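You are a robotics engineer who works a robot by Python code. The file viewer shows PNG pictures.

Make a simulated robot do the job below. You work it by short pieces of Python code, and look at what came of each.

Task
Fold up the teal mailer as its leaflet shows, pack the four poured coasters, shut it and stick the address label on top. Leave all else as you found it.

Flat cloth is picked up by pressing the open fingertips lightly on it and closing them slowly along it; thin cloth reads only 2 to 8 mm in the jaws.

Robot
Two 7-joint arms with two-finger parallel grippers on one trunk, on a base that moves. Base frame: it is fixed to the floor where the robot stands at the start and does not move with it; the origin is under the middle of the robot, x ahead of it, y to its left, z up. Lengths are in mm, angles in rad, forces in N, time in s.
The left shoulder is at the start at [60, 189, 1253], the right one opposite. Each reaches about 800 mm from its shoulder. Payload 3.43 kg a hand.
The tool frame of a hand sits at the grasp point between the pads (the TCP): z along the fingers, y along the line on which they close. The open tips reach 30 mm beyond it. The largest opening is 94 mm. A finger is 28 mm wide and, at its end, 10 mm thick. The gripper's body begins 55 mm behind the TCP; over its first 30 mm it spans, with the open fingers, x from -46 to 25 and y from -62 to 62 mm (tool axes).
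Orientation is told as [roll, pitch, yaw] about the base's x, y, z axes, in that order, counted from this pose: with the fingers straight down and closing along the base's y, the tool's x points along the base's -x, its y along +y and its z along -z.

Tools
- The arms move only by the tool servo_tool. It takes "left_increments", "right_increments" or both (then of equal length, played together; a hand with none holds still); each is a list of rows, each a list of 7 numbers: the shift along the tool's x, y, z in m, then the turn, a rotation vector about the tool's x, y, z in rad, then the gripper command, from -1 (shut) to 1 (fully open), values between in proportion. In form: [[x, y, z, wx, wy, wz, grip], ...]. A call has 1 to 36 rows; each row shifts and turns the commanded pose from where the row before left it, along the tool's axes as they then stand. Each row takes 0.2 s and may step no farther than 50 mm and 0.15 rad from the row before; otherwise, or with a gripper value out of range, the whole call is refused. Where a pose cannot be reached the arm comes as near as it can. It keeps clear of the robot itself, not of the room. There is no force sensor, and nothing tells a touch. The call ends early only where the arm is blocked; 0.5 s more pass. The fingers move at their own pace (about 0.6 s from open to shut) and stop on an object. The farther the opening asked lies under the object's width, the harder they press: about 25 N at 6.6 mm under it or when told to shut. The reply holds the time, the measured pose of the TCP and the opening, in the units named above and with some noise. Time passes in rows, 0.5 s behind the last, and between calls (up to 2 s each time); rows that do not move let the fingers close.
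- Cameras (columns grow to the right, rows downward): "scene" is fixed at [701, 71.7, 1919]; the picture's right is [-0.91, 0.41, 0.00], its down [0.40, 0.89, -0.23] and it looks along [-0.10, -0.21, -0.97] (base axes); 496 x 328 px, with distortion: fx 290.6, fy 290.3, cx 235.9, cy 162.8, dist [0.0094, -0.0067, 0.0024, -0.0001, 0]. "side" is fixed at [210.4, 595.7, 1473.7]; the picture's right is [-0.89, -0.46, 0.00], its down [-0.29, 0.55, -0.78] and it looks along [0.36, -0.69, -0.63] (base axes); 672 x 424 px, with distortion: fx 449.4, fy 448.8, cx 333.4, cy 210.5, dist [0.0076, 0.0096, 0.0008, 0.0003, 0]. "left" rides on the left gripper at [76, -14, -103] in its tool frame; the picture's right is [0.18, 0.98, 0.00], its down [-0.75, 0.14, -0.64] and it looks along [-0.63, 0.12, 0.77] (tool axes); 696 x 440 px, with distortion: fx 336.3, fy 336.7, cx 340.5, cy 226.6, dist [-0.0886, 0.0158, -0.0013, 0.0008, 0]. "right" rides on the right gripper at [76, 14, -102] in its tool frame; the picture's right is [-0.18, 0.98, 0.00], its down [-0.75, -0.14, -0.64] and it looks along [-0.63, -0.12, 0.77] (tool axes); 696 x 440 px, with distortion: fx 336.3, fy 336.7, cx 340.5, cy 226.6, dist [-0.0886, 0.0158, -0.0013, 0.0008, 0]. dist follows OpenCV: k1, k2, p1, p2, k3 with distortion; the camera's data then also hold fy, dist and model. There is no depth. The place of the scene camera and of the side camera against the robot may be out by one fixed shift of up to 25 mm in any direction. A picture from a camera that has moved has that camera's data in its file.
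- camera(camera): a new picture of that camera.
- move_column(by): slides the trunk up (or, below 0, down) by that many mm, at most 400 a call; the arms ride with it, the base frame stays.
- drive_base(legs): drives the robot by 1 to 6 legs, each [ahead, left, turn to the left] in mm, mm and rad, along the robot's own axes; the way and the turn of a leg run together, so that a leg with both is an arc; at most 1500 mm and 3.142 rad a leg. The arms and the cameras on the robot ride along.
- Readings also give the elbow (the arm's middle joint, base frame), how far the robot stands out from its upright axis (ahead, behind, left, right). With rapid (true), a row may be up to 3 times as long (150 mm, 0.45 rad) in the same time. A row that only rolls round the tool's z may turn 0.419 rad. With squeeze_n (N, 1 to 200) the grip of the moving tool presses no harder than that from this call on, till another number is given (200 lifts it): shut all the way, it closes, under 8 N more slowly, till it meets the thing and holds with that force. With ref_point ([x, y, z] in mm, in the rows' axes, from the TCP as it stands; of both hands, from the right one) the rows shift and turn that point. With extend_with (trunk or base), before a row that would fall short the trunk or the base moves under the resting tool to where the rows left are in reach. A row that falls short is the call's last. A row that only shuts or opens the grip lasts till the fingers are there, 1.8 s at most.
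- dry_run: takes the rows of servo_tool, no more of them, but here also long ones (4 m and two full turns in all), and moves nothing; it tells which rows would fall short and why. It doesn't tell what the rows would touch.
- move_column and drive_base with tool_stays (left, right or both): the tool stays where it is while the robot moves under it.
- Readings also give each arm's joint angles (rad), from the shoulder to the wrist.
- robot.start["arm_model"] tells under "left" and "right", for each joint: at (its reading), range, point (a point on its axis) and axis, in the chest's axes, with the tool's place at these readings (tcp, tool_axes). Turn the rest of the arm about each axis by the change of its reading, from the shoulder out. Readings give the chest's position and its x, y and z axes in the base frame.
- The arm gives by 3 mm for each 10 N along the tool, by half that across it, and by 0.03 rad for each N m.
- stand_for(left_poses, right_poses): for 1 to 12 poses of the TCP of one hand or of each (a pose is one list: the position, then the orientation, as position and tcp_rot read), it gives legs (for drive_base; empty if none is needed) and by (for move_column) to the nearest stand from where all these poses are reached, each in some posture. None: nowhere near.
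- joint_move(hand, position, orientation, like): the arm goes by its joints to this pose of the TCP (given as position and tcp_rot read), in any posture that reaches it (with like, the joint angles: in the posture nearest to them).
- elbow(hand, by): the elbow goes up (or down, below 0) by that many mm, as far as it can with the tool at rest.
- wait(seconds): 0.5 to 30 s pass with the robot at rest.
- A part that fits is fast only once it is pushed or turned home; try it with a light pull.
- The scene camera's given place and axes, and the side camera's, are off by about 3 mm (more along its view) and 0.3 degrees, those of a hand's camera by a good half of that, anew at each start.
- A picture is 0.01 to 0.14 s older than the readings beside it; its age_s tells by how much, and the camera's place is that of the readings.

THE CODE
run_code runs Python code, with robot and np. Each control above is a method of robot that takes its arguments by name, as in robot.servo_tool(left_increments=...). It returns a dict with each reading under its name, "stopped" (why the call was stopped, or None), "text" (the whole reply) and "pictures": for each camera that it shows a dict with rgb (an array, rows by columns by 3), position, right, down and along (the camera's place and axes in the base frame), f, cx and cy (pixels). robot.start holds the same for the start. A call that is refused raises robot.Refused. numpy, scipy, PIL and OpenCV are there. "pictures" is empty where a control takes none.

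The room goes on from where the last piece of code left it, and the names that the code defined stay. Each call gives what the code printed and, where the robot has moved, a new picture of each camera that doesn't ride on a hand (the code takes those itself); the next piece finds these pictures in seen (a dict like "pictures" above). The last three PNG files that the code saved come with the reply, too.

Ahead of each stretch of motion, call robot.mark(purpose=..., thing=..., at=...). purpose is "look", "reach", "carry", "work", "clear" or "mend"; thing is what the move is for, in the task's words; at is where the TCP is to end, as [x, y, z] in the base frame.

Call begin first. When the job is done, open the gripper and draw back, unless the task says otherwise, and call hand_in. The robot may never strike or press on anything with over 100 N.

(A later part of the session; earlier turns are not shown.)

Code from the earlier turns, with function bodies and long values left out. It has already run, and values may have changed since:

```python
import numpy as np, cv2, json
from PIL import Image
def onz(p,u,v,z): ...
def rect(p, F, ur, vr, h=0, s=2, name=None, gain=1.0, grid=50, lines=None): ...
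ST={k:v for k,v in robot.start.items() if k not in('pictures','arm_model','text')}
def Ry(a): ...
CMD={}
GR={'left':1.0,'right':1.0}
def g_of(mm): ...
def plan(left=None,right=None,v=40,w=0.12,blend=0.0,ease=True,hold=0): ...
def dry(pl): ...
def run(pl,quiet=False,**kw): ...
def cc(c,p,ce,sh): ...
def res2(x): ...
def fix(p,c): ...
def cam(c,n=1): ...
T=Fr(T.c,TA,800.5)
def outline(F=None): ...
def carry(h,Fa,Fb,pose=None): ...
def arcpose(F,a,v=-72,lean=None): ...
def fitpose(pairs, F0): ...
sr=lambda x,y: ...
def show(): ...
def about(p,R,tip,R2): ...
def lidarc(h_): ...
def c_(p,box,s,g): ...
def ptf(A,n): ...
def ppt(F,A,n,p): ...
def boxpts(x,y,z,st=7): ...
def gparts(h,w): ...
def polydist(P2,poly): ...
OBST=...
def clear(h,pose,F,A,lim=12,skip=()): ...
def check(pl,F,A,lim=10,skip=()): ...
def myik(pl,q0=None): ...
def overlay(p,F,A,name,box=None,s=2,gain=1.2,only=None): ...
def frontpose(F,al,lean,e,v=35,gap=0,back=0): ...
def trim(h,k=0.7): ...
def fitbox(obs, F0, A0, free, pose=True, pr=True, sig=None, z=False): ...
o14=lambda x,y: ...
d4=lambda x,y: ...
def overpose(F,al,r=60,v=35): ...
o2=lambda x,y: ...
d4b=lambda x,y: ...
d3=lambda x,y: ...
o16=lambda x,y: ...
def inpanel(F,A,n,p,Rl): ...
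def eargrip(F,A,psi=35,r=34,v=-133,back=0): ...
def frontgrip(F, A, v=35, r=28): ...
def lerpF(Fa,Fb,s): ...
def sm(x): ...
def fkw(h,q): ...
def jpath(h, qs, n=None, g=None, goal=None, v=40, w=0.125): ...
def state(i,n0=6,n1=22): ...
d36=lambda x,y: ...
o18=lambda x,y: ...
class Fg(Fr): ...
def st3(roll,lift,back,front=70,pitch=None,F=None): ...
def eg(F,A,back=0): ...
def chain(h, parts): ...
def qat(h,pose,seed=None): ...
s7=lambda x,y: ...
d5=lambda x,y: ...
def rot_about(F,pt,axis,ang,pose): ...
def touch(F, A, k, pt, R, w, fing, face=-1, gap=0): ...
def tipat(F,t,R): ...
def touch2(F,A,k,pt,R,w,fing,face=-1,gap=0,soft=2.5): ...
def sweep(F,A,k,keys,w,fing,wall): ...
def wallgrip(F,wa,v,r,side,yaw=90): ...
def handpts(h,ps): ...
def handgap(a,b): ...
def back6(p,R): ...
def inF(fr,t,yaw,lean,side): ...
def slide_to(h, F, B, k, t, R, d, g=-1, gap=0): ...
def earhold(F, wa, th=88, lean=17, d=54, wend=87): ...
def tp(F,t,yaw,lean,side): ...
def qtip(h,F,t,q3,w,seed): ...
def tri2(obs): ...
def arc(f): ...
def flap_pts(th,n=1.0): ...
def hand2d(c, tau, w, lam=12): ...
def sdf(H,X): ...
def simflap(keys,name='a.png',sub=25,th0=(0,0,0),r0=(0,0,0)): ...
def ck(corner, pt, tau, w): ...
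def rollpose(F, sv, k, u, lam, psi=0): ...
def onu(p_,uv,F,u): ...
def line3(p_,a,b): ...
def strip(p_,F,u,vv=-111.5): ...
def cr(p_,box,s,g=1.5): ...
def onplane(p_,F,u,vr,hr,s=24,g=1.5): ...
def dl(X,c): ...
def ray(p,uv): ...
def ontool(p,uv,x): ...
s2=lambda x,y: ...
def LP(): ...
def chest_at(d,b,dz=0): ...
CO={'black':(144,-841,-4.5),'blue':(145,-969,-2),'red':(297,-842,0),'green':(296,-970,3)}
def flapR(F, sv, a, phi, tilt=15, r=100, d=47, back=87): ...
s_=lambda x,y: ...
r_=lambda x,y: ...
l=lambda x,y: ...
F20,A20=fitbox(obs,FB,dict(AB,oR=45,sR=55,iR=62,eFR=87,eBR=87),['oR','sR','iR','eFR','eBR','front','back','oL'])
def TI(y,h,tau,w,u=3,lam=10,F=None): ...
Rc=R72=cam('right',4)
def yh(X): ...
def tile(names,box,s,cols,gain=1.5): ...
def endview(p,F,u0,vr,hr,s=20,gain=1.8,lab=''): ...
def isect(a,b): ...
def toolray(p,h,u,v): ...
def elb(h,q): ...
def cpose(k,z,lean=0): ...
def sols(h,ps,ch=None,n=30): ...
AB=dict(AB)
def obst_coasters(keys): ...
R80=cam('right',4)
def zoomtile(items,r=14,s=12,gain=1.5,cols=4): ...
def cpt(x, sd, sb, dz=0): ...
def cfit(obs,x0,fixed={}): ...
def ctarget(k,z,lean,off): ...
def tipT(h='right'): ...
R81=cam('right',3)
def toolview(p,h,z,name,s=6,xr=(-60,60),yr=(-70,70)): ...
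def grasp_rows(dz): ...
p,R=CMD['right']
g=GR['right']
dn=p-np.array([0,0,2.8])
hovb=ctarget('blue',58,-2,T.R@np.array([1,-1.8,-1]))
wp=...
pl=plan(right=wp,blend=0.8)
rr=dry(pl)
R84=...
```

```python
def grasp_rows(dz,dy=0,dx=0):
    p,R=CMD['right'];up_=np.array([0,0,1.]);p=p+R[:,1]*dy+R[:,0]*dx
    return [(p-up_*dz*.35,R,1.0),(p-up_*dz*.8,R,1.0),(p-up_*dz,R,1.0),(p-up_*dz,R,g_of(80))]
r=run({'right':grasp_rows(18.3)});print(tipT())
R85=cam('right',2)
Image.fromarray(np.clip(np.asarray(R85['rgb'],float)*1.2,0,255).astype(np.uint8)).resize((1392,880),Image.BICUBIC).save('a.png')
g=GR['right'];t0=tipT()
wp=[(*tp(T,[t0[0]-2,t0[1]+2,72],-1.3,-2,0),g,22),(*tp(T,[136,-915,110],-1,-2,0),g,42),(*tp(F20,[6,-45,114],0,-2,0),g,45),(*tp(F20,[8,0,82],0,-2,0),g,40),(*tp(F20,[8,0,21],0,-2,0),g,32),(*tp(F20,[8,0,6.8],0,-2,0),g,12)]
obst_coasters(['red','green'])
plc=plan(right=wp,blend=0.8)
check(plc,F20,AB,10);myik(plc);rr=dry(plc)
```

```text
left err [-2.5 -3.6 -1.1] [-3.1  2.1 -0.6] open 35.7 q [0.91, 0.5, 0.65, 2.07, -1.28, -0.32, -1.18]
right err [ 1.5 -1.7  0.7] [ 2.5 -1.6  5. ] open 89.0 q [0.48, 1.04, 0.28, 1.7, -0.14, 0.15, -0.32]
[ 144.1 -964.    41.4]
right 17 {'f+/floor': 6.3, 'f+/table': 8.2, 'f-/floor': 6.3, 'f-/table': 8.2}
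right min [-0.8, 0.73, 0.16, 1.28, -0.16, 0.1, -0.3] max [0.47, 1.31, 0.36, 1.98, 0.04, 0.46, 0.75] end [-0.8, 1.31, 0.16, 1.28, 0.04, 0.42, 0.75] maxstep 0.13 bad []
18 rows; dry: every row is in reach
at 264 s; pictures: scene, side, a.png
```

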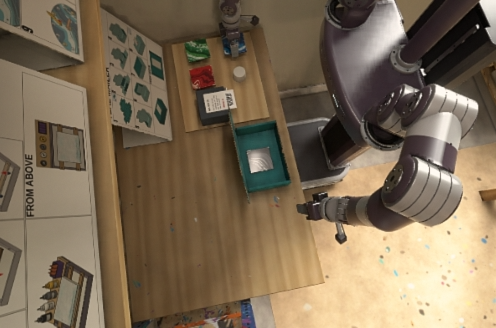

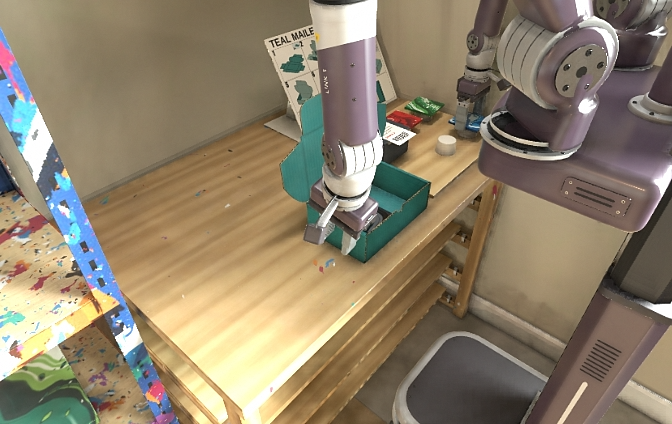

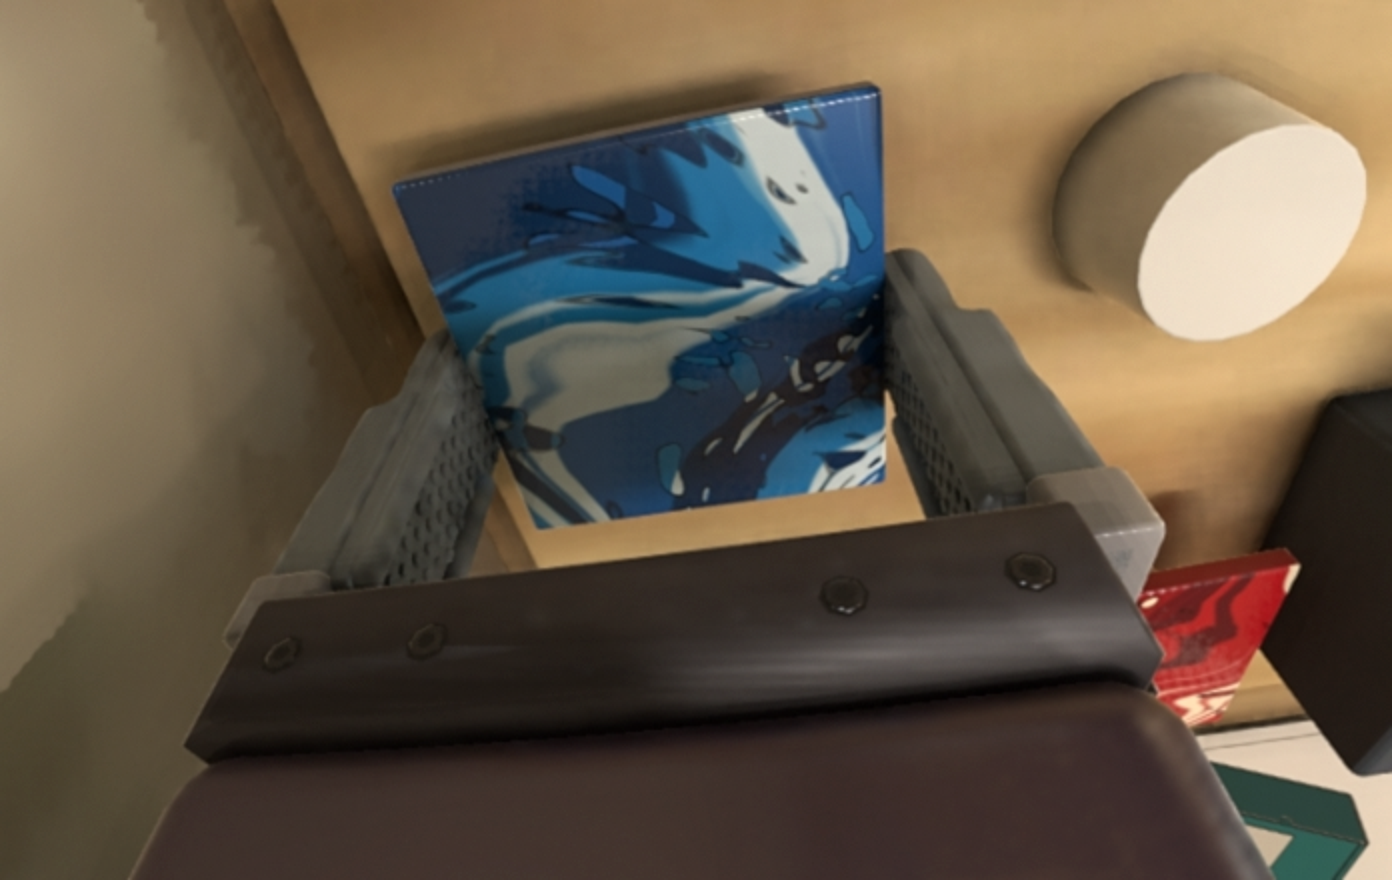

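```python
robot.mark(purpose='carry',thing='blue poured coaster',at=plc['right'][-1][0].tolist())
r=run(plc);print(F20.l(T.w(tipT())))
R86=cam('right',2)
Image.fromarray(np.clip(np.asarray(R86['rgb'],float)*1.2,0,255).astype(np.uint8)).resize((1392,880),Image.BICUBIC).save('a.png')
for nm,ob in [('near right bottom',[(R85,(667,197)),(R84,(647,183)),(R72,(370,141))]),('far right top',[(R85,(680,386)),(R84,(661,362))]),('near right top',[(R72,(394,200))])]:
    if len(ob)>1: X,res=tri2(ob);print(nm,T.l(X),res)
    for p,uv in ob: print('   ',T.l(onz(p,*uv,800.5+(9 if 'bottom' in nm else 84))))
Image.fromarray(np.hstack([rect(p,T,(200,360),(-900,-730),hh,3,None,1.6,grid=20) for p,hh in((R72,84),(R84,84),(R84,9))])).save('b.png')
```

```text
left err [-2.6 -3.5 -0.7] [-3.3  1.1 -0.4] open 35.7 q [0.9, 0.48, 0.7, 2.04, -1.27, -0.32, -1.18]
right err [ 1.3 -1.5  1.5] [ 7.9 -5.8 -1.5] open 89.0 q [-0.79, 1.34, 0.09, 1.33, 0.06, 0.39, 0.73]
[ 9.7 -0.9  8.3]
near right bottom [ 218.8 -764.7    9.6] [ 0.2  1.9  0.1 -0.  -0.6 -2.5]
    [ 217.7 -764.8    9. ]
    [ 219.2 -764.2    9. ]
    [ 222.1 -764.5    9. ]
far right top [ 324.4 -764.2   80.8] [-0.2  0.1  0.2 -0.1]
    [ 315.7 -770.3   84. ]
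    [ 317.4 -769.3   84. ]
    [ 217.  -763.3   84. ]
at 268 s; pictures: scene, side, a.png, b.png
```

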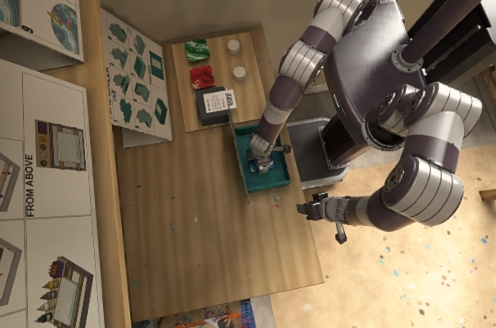

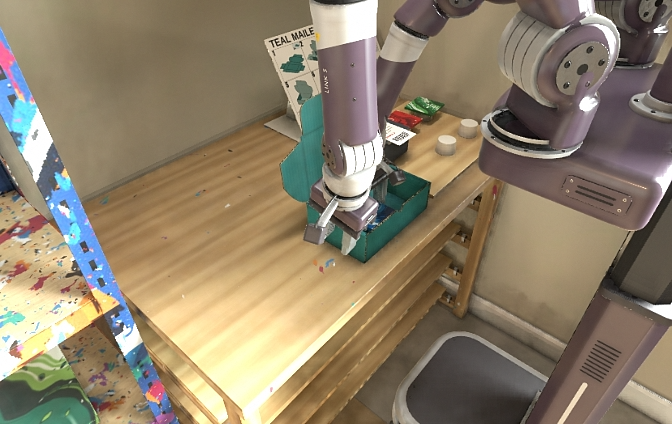

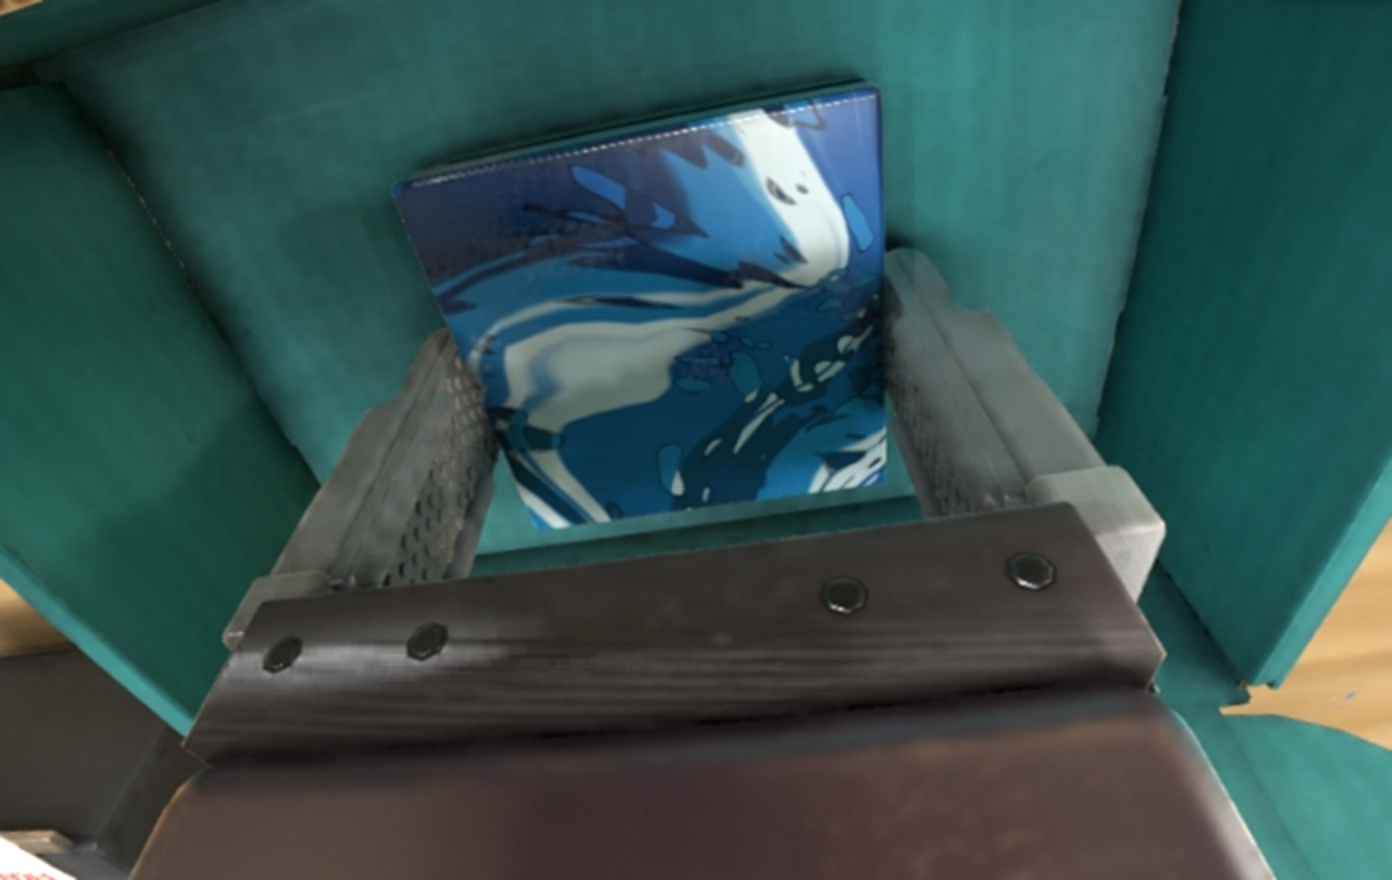

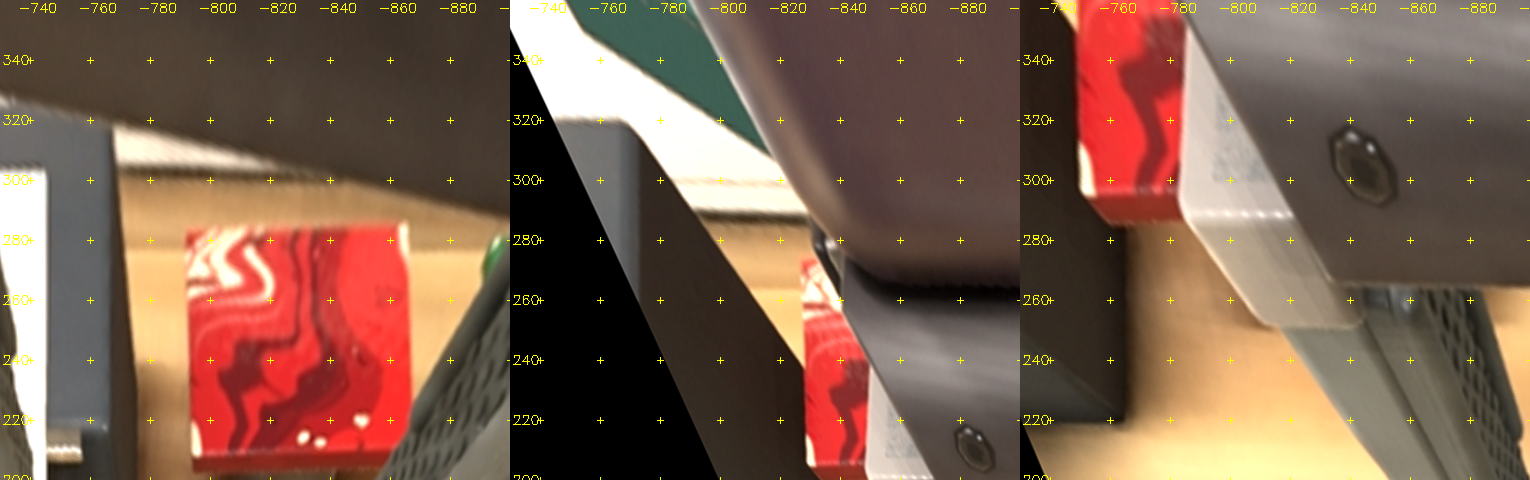

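```python
OBST['disp']=((217,326),(-767,-645),(0,82));OBST['label']=((178,304),(-746,-664),(79,85))
p,R=CMD['right']
offr=T.R@np.array([2,-1.0,0])
wp=[(*tp(F20,[8,0,22],0,-2,0),1.0,20),(*tp(F20,[8,0,72],0,-2,0),1.0,42),(*tp(F20,[6,-50,106],0,-1.5,0),1.0,45),(*tp(T,[140,-735,112],0.7,-1,0),1.0,46),(*tp(T,[215,-825,108],1,-.5,0),1.0,46),(*ctarget('red',84,0,offr),1.0,40),(*ctarget('red',58,0,offr),1.0,20)]
pl={'right':[(p,R,1.0)]+chain('right',[lambda:[(p,R,1.0)],lambda:plan(right=wp,blend=0.8)['right']])[1:]}
obst_coasters(['red','green'])
for ps in pl['right']: print(np.round(T.l(ps[0]+ps[1][:,2]*29.5)).tolist(),end=' ')
check(pl,F20,AB,12);myik(pl);rr=dry(pl)
```

```text
[135.0, -473.0, 9.0] [135.0, -473.0, 19.0] [135.0, -475.0, 54.0] [134.0, -494.0, 86.0] [134.0, -532.0, 104.0] [135.0, -576.0, 109.0] [136.0, -622.0, 110.0] [138.0, -667.0, 111.0] [141.0, -712.0, 111.0] [156.0, -752.0, 111.0] [184.0, -788.0, 110.0] [215.0, -817.0, 106.0] [250.0, -831.0, 97.0] [283.0, -836.0, 85.0] [295.0, -838.0, 68.0] [295.0, -838.0, 58.0] right 0 {'f+/floor': 6.3, 'f+/table': 8.2, 'f-/floor': 6.3, 'f-/table': 8.2}
right 13 {'f+/disp': 12.0}
right 15 {'f+/disp': 10.6, 'f+/red': 5.0, 'f-/red': 5.0}
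right min [-0.79, 0.81, 0.05, 1.32, -0.05, 0.1, -0.1] max [0.09, 1.35, 0.27, 1.98, 0.05, 0.49, 0.74] end [0.09, 1.26, 0.05, 1.35, -0.02, 0.49, -0.1] maxstep 0.16 bad []
16 rows; dry: every row is in reach
at 268 s; pictures: scene, side
```

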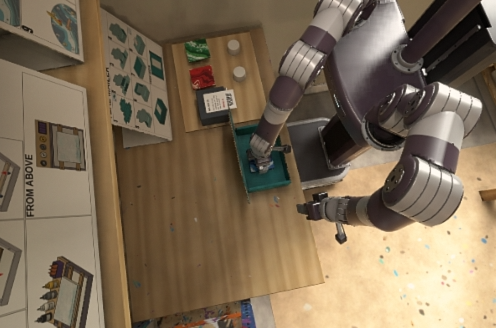

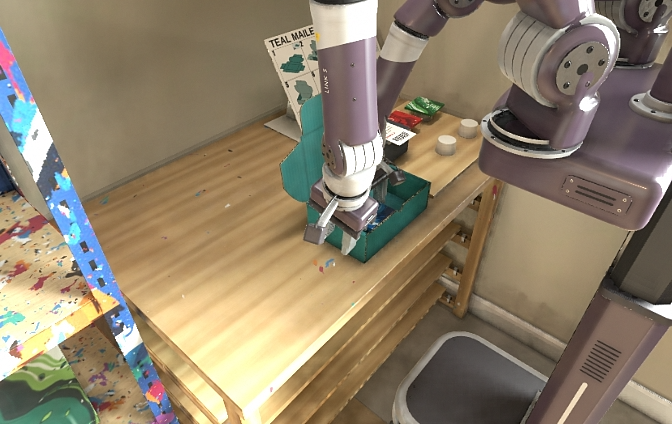

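```python
robot.mark(purpose='reach',thing='red poured coaster',at=cpose('red',42,0)[0].tolist())
r=run(pl);print(tipT())
R87=cam('right',3)
Image.fromarray(np.clip(np.asarray(R87['rgb'],float)*1.2,0,255).astype(np.uint8)).resize((1392,880),Image.BICUBIC).save('a.png')
_=toolview(R87,'right',29.5+tipT()[2]-48.3,'b.png')
```

```text
left err [-2.4 -3.5 -1. ] [-3.1  2.1 -0.6] open 35.7 q [0.91, 0.49, 0.7, 2.04, -1.28, -0.32, -1.18]
right err [-0.1  1.   1. ] [-2.3  3.6  2.7] open 94.2 q [0.09, 1.22, 0.12, 1.31, -0.02, 0.49, -0.1]
[ 294.4 -837.    59. ]
at 272 s; pictures: scene, side, a.png, b.png
```

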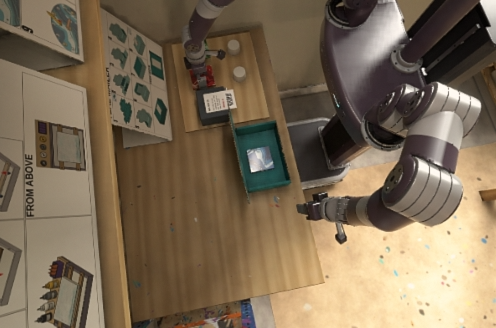

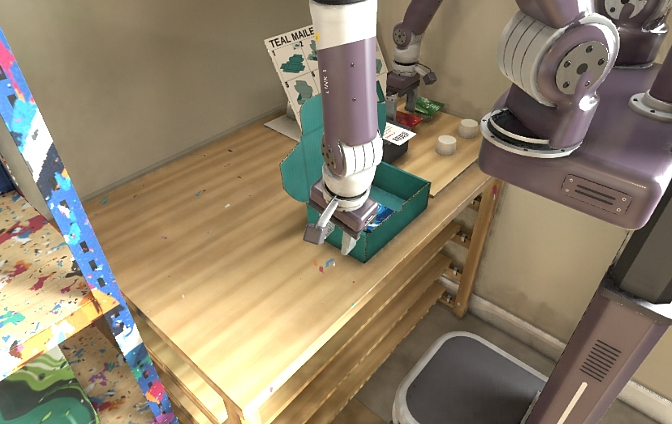

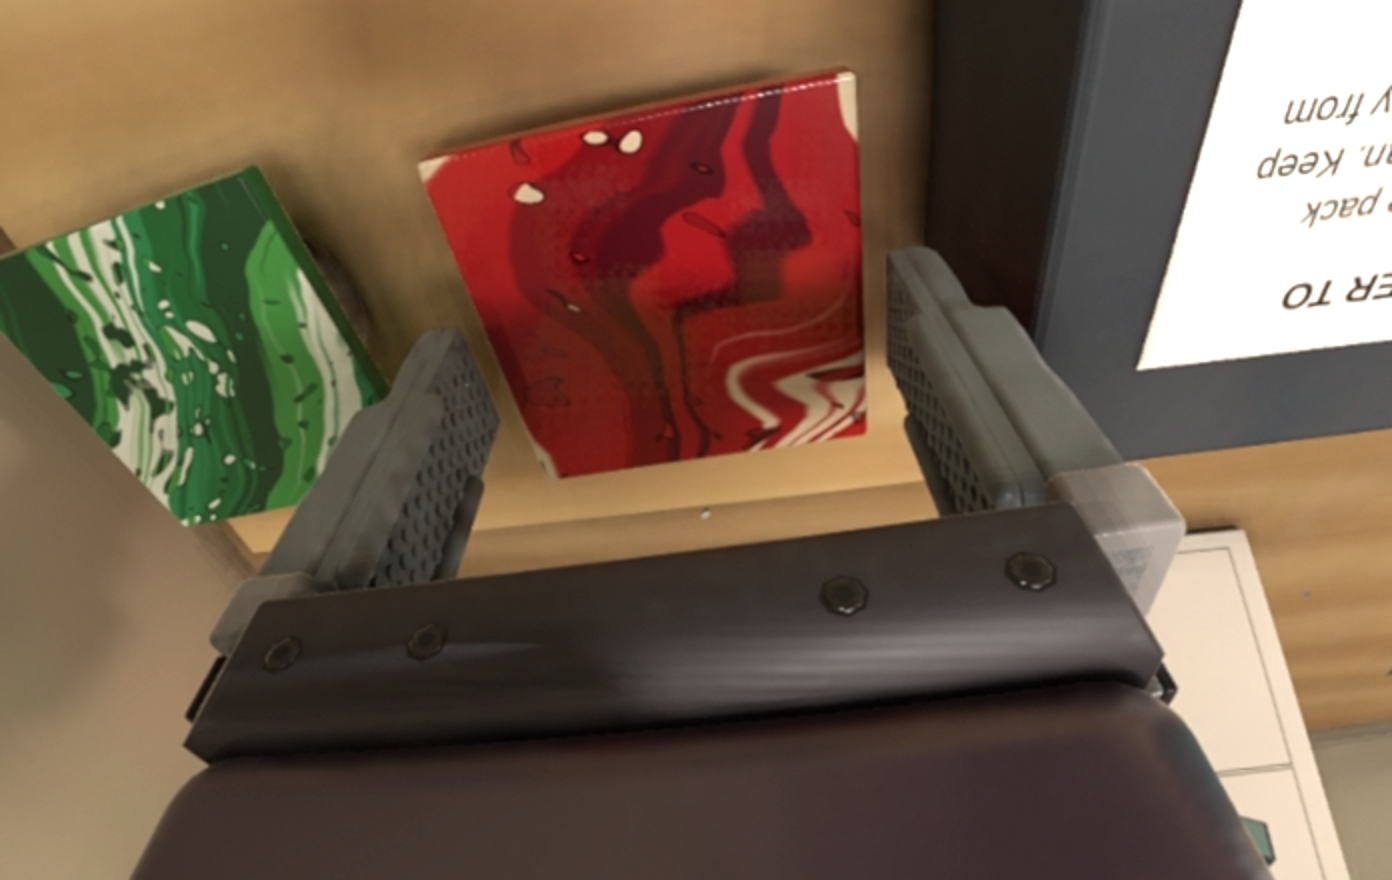

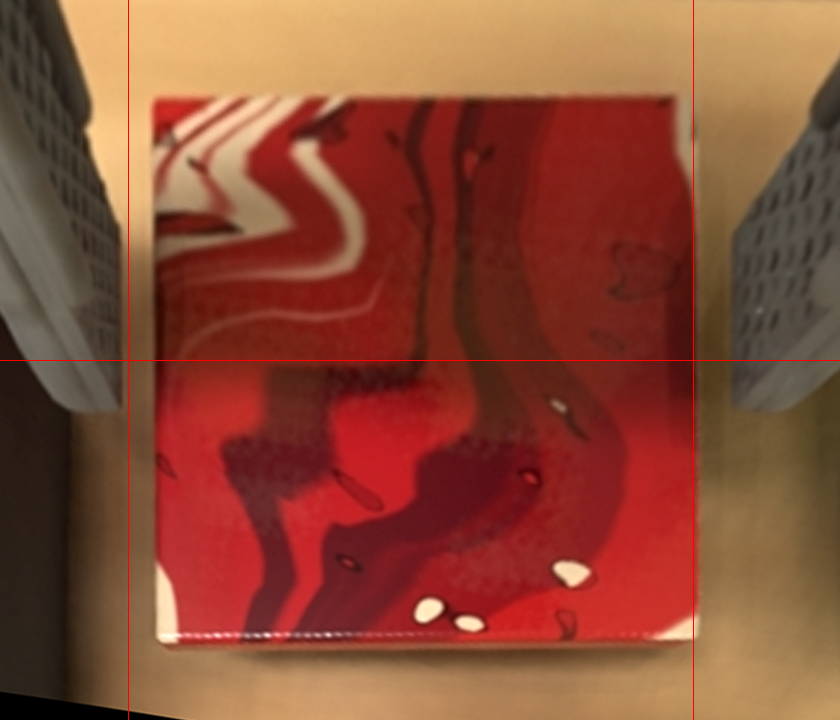

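```python
r=run({'right':grasp_rows(17.4,-0.8)});print(tipT())
R88=cam('right',2)
Image.fromarray(np.clip(np.asarray(R88['rgb'],float)*1.2,0,255).astype(np.uint8)).resize((1392,880),Image.BICUBIC).save('a.png')
g=GR['right'];t0=tipT()
wp=[(*tp(T,[t0[0]-3,t0[1]-2,80],1.3,0,0),g,24),(*tp(T,[225,-832,114],1,0,0),g,42),(*tp(T,[140,-745,118],.7,0,0),g,45),(*tp(F20,[6,-45,114],0,0,0),g,45),(*tp(F20,[8,0,86],0,0,0),g,40),(*tp(F20,[8,0,28],0,0,0),g,32),(*tp(F20,[8,0,13.7],0,0,0),g,12)]
obst_coasters(['green'])
plc=plan(right=wp,blend=0.8)
for ps in plc['right']: print(np.round(T.l(ps[0]+ps[1][:,2]*29.5)).tolist(),end=' ')
check(plc,F20,AB,12);myik(plc);rr=dry(plc)
print(cfit([(R87,(-1,1,-6.7),(129,82.5)),(R87,(1,-1),(91.5,263.5))],[297,-966,4,48.3,90],{3:48.5,4:90}))
```

```text
left err [-2.4 -3.6 -1. ] [-3.1  2.1 -0.6] open 35.7 q [0.91, 0.49, 0.7, 2.04, -1.28, -0.32, -1.18]
right err [0.5 0.4 0.3] [-0.3  3.1  2.7] open 89.0 q [0.09, 1.27, 0.12, 1.27, -0.02, 0.48, -0.1]
[ 295.2 -838.2   40.9]
[294.0, -839.0, 52.0] [288.0, -839.0, 75.0] [263.0, -837.0, 95.0] [228.0, -827.0, 110.0] [196.0, -803.0, 115.0] [166.0, -771.0, 117.0] [144.0, -736.0, 118.0] [138.0, -694.0, 118.0] [137.0, -651.0, 117.0] [136.0, -607.0, 117.0] [134.0, -563.0, 116.0] [134.0, -522.0, 112.0] [134.0, -489.0, 95.0] [135.0, -474.0, 69.0] [135.0, -473.0, 41.0] [135.0, -473.0, 21.0] [135.0, -473.0, 16.0] right min [-0.81, 0.73, 0.12, 1.29, -0.1, 0.09, -0.1] max [0.09, 1.27, 0.37, 1.95, -0.02, 0.48, 0.82] end [-0.81, 1.27, 0.2, 1.29, -0.02, 0.38, 0.82] maxstep 0.16 bad []
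17 rows; dry: every row is in reach
[ 292.7 -964.5    4.3   48.5   90. ] res [-0.2  0.3  0.3 -0.7]
[ 292.7 -964.5    4.3   48.5   90. ]
at 273 s; pictures: scene, side, a.png
```

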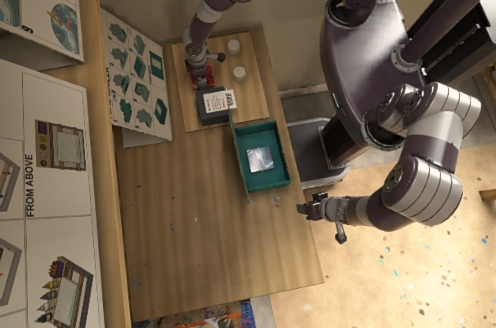

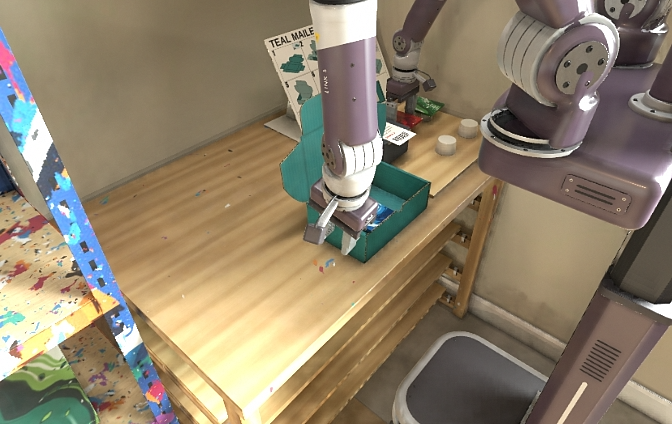

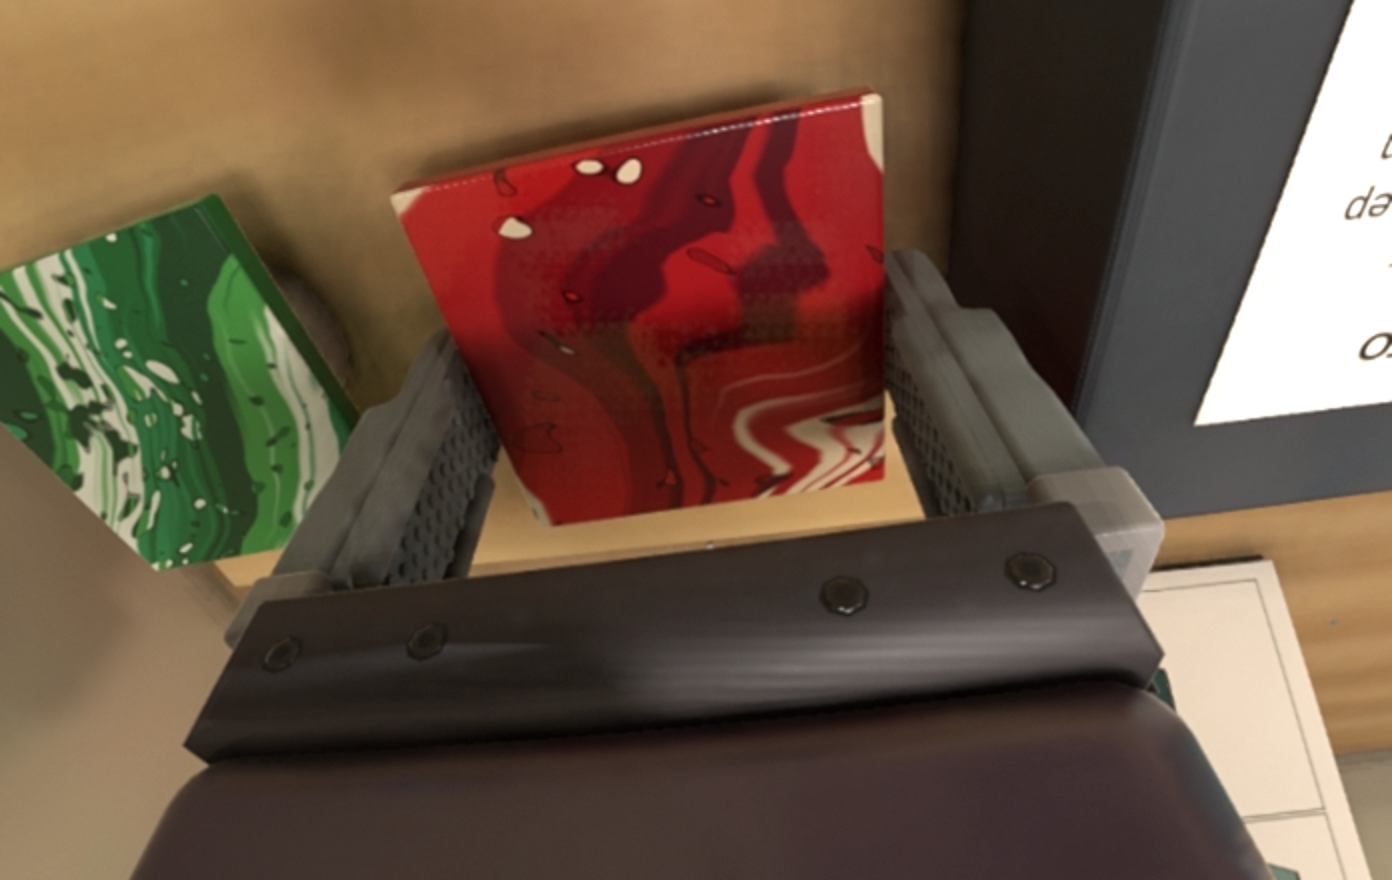

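```python
robot.mark(purpose='carry',thing='red poured coaster',at=plc['right'][-1][0].tolist())
r=run(plc);print(F20.l(T.w(tipT())))
R89=cam('right',2)
Image.fromarray(np.clip(np.asarray(R89['rgb'],float)*1.2,0,255).astype(np.uint8)).resize((1392,880),Image.BICUBIC).save('a.png')
CO['green']=(294.5,-966.0,4.3)
p,R=CMD['right']
offr=T.R@np.array([0,0.3,0.5])
wp=[(*tp(F20,[8,0,28],0,0,0),1.0,20),(*tp(F20,[8,0,74],0,0,0),1.0,42),(*tp(F20,[6,-50,106],0,0,0),1.0,45),(*tp(T,[140,-735,112],1.5,0,0),1.0,46),(*tp(T,[225,-890,100],3,0,0),1.0,46),(*ctarget('green',82,0,offr),1.0,42),(*ctarget('green',59,0,offr),1.0,20)]
pl={'right':[(p,R,1.0)]+chain('right',[lambda:[(p,R,1.0)],lambda:plan(right=wp,blend=0.8)['right']])[1:]}
obst_coasters(['green'])
for ps in pl['right']: print(np.round(T.l(ps[0]+ps[1][:,2]*29.5)).tolist(),end=' ')
check(pl,F20,AB,12);myik(pl);rr=dry(pl)
```

```text
left err [-2.8 -3.1 -0.8] [-3.3  1.1 -0.4] open 35.7 q [0.9, 0.48, 0.7, 2.04, -1.27, -0.32, -1.18]
right err [ 0.2 -0.2  3.6] [-6.7 -2.5 -0.2] open 89.0 q [-0.81, 1.25, 0.23, 1.28, -0.03, 0.39, 0.83]
[ 8.4 -0.3 17.3]
[135.0, -473.0, 16.0] [135.0, -473.0, 26.0] [135.0, -476.0, 59.0] [134.0, -496.0, 89.0] [134.0, -533.0, 105.0] [135.0, -576.0, 109.0] [136.0, -620.0, 110.0] [138.0, -664.0, 111.0] [140.0, -707.0, 111.0] [150.0, -749.0, 111.0] [169.0, -788.0, 108.0] [190.0, -826.0, 105.0] [211.0, -864.0, 102.0] [234.0, -899.0, 97.0] [260.0, -929.0, 91.0] [284.0, -955.0, 82.0] [294.0, -966.0, 68.0] [294.0, -966.0, 58.0] right 17 {'f+/green': 5.5, 'f-/green': 5.5}
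right min [-0.81, 0.73, 0.08, 1.15, -0.08, 0.1, -0.42] max [0.35, 1.3, 0.42, 1.91, -0.01, 0.61, 0.81] end [0.35, 1.3, 0.08, 1.15, -0.01, 0.61, -0.42] maxstep 0.16 bad []
18 rows; dry: every row is in reach
at 277 s; pictures: scene, side, a.png
```

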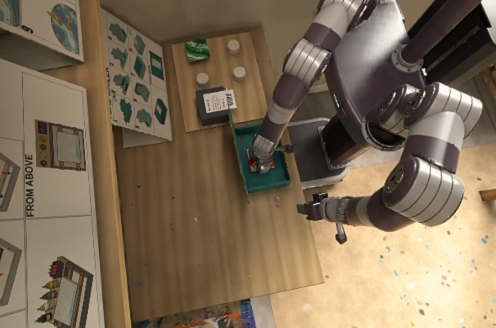

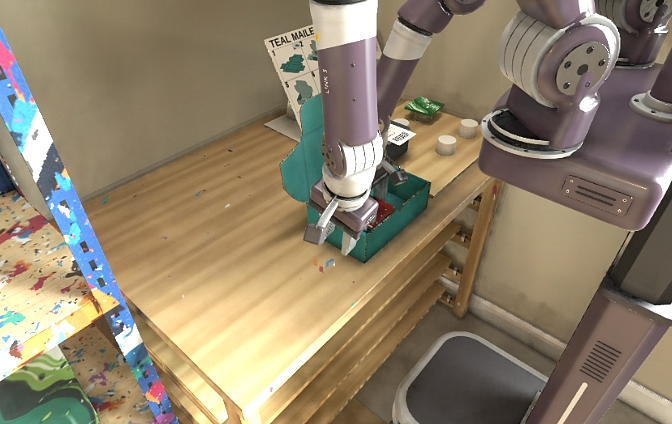

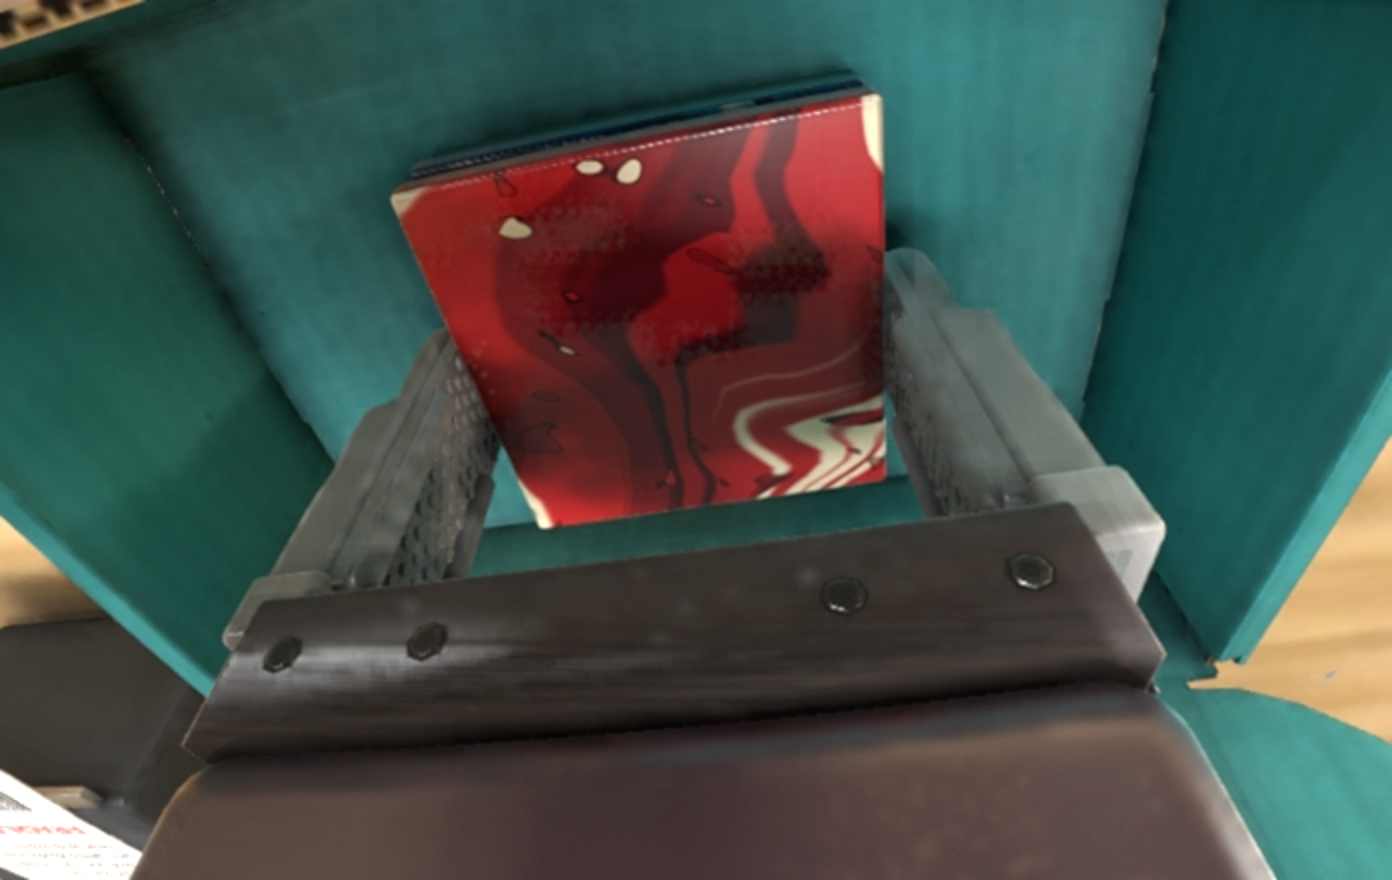

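```python
robot.mark(purpose='reach',thing='green poured coaster',at=cpose('green',42,0)[0].tolist())
r=run(pl);print(tipT())
R90=cam('right',3)
Image.fromarray(np.clip(np.asarray(R90['rgb'],float)*1.2,0,255).astype(np.uint8)).resize((1392,880),Image.BICUBIC).save('a.png')
_=toolview(R90,'right',29.5+tipT()[2]-48.3,'b.png')
```

```text
left err [-2.5 -3.3 -1.1] [-3.1  2.1 -0.6] open 35.7 q [0.91, 0.49, 0.7, 2.04, -1.28, -0.32, -1.18]
right err [-0.3  0.3 -1.5] [-2.1 -0.7  0.4] open 93.8 q [0.35, 1.27, 0.16, 1.11, -0.02, 0.61, -0.41]
[ 294.2 -966.1   57. ]
at 281 s; pictures: scene, side, a.png, b.png
```

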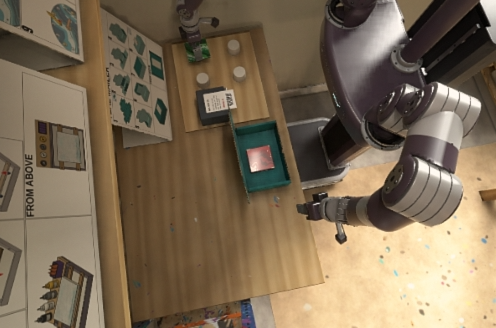

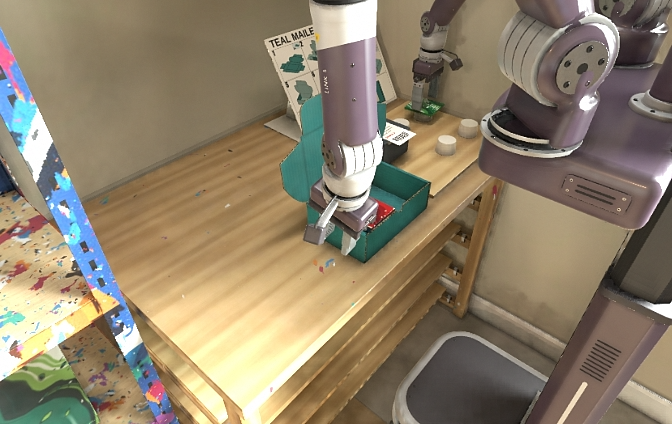

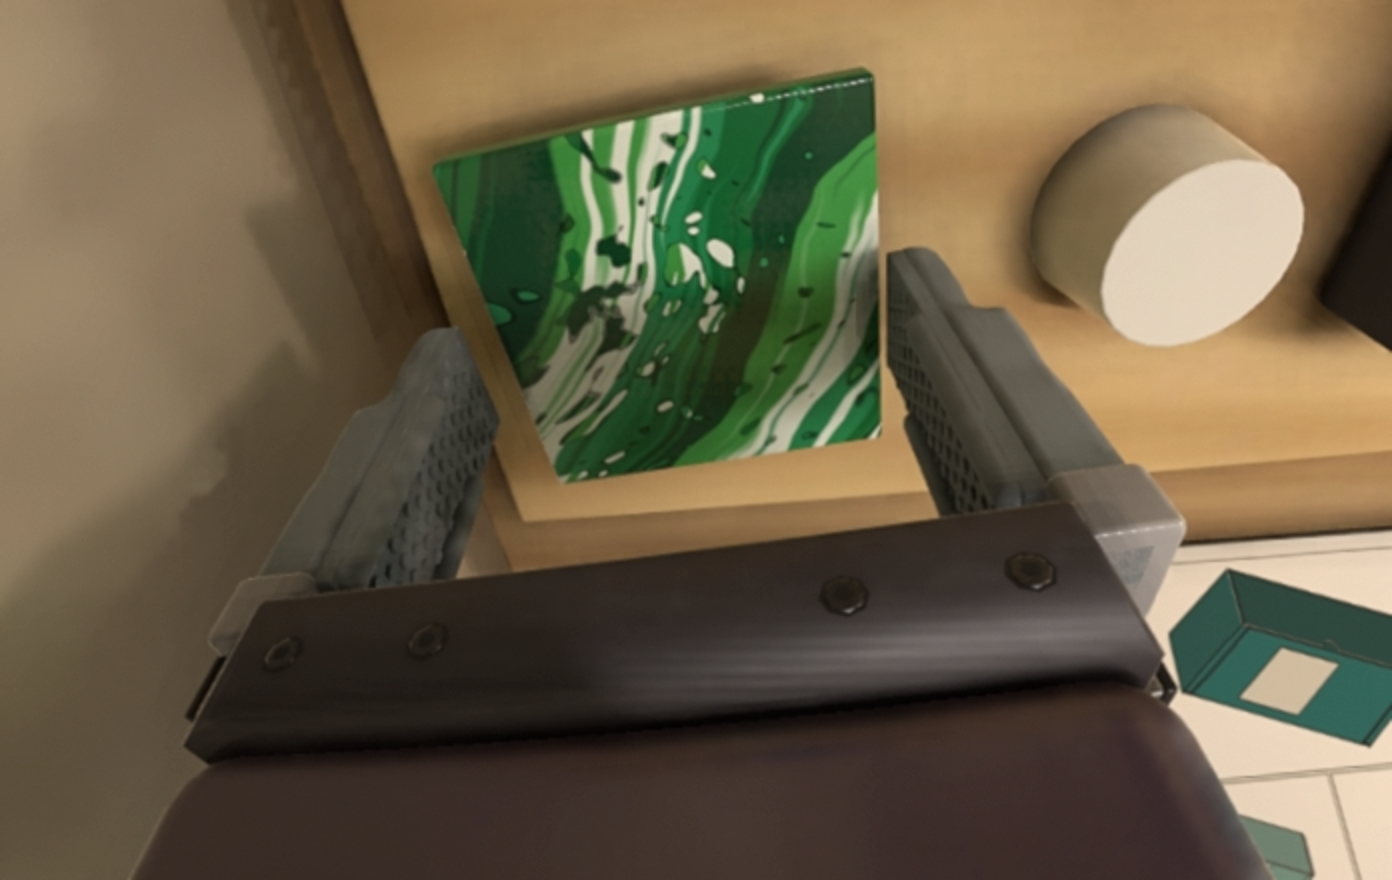

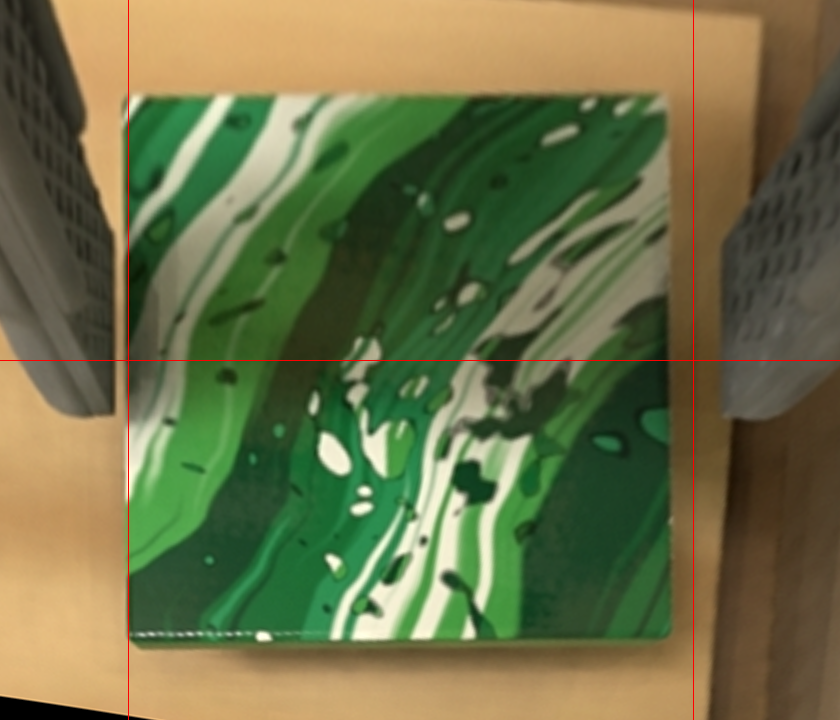

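```python
p,R=CMD['right'];p=p+R[:,1]*2.7-np.array([0,0,4.])
r=run({'right':[(p,R,1.0)]});print(tipT())
R91=cam('right',3)
_=toolview(R91,'right',29.5+tipT()[2]-48.8,'b.png')
```

```text
left err [-2.4 -3.5 -1.1] [-3.1  2.1 -0.6] open 35.7 q [0.91, 0.49, 0.7, 2.04, -1.28, -0.32, -1.18]
right err [ 2.  -0.5 -0.7] [-2.1 -0.7  0.4] open 93.8 q [0.34, 1.28, 0.16, 1.1, -0.02, 0.6, -0.41]
[ 296.4 -963.7   53.8]
at 282 s; pictures: scene, side, b.png
```

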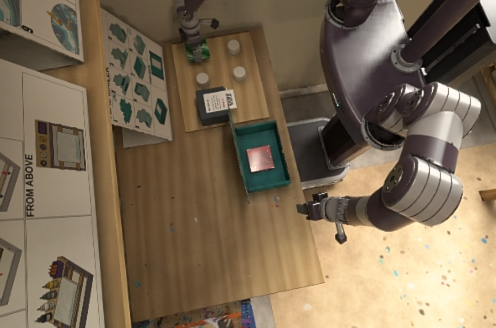

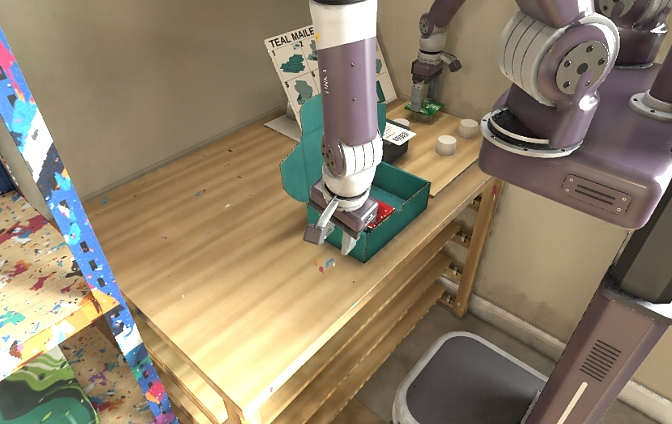

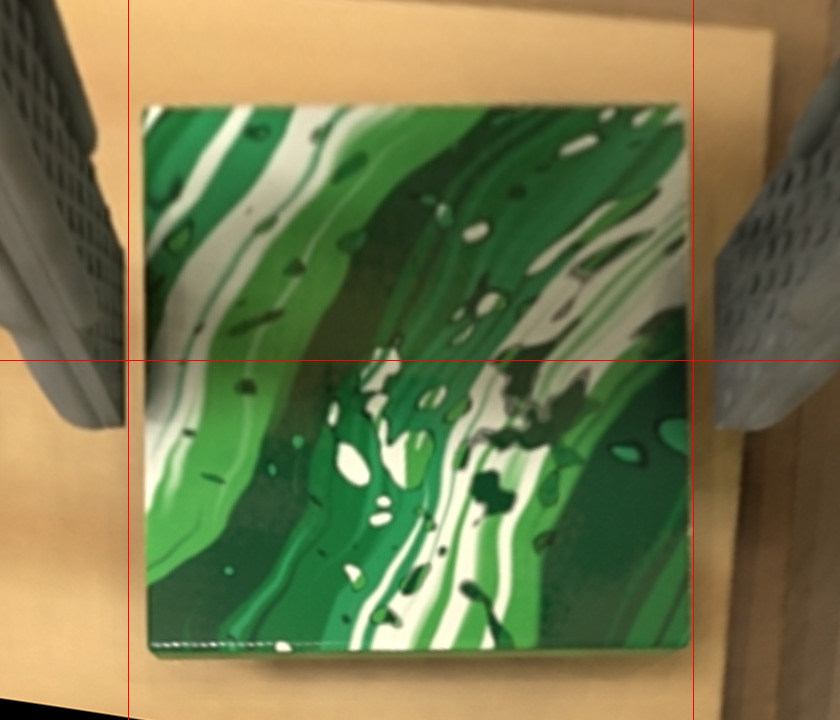

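```python
p,R=CMD['right'];up_=np.array([0,0,1.])
r=run({'right':[(p-up_*7,R,1.0),(p-up_*12,R,1.0),(p-up_*12,R,1.0),(p-up_*12,R,g_of(80))]});print(tipT())
R92=cam('right',2)
Image.fromarray(np.clip(np.asarray(R92['rgb'],float)*1.2,0,255).astype(np.uint8)).save('a.png')
g=GR['right'];t0=tipT()
wp=[(*tp(T,[t0[0]-3,t0[1]+3,72],4.3,0,0),g,24),(*tp(T,[225,-890,104],3,0,0),g,42),(*tp(T,[138,-750,118],1.5,0,0),g,45),(*tp(F20,[6,-45,114],0,0,0),g,45),(*tp(F20,[9,0,88],0,0,0),g,40),(*tp(F20,[9,0,37],0,0,0),g,32),(*tp(F20,[9,0,22.5],0,0,0),g,12)]
obst_coasters([])
plc=plan(right=wp,blend=0.8)
check(plc,F20,AB,12);myik(plc);rr=dry(plc)
if 87.5<ST['right_opening']<90.5 and 'every row is in reach' in rr['text'] and not any(clear('right',ps,F20,AB,10) for ps in plc['right']):
    robot.mark(purpose='carry',thing='green poured coaster',at=plc['right'][-1][0].tolist())
    r=run(plc);print(F20.l(T.w(tipT())))
    R93=cam('right',3)
    Image.fromarray(np.clip(np.asarray(R93['rgb'],float)*1.2,0,255).astype(np.uint8)).resize((1392,880),Image.BICUBIC).save('b.png')
```

```text
left err [-2.4 -3.6 -1. ] [-3.1  2.1 -0.6] open 35.7 q [0.91, 0.49, 0.7, 2.04, -1.28, -0.32, -1.18]
right err [ 0.4 -2.   0.1] [-0.2 -1.   0.4] open 89.0 q [0.34, 1.31, 0.16, 1.07, -0.02, 0.6, -0.41]
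[ 295.2 -965.5   42.6]
right min [-0.81, 0.65, 0.17, 1.11, -0.09, 0.1, -0.41] max [0.34, 1.27, 0.51, 1.88, -0.01, 0.6, 0.82] end [-0.81, 1.19, 0.32, 1.23, -0.02, 0.4, 0.82] maxstep 0.16 bad []
18 rows; dry: every row is in reach
left err [-2.4 -3.3 -1. ] [-3.1  2.1 -0.6] open 35.7 q [0.9, 0.49, 0.7, 2.04, -1.27, -0.32, -1.18]
right err [1.8 0.7 1.2] [-6.1  0.4  0.8] open 89.0 q [-0.81, 1.19, 0.32, 1.23, -0.03, 0.41, 0.82]
[10.6  0.9 23.7]
at 287 s; pictures: scene, side, a.png, b.png
```

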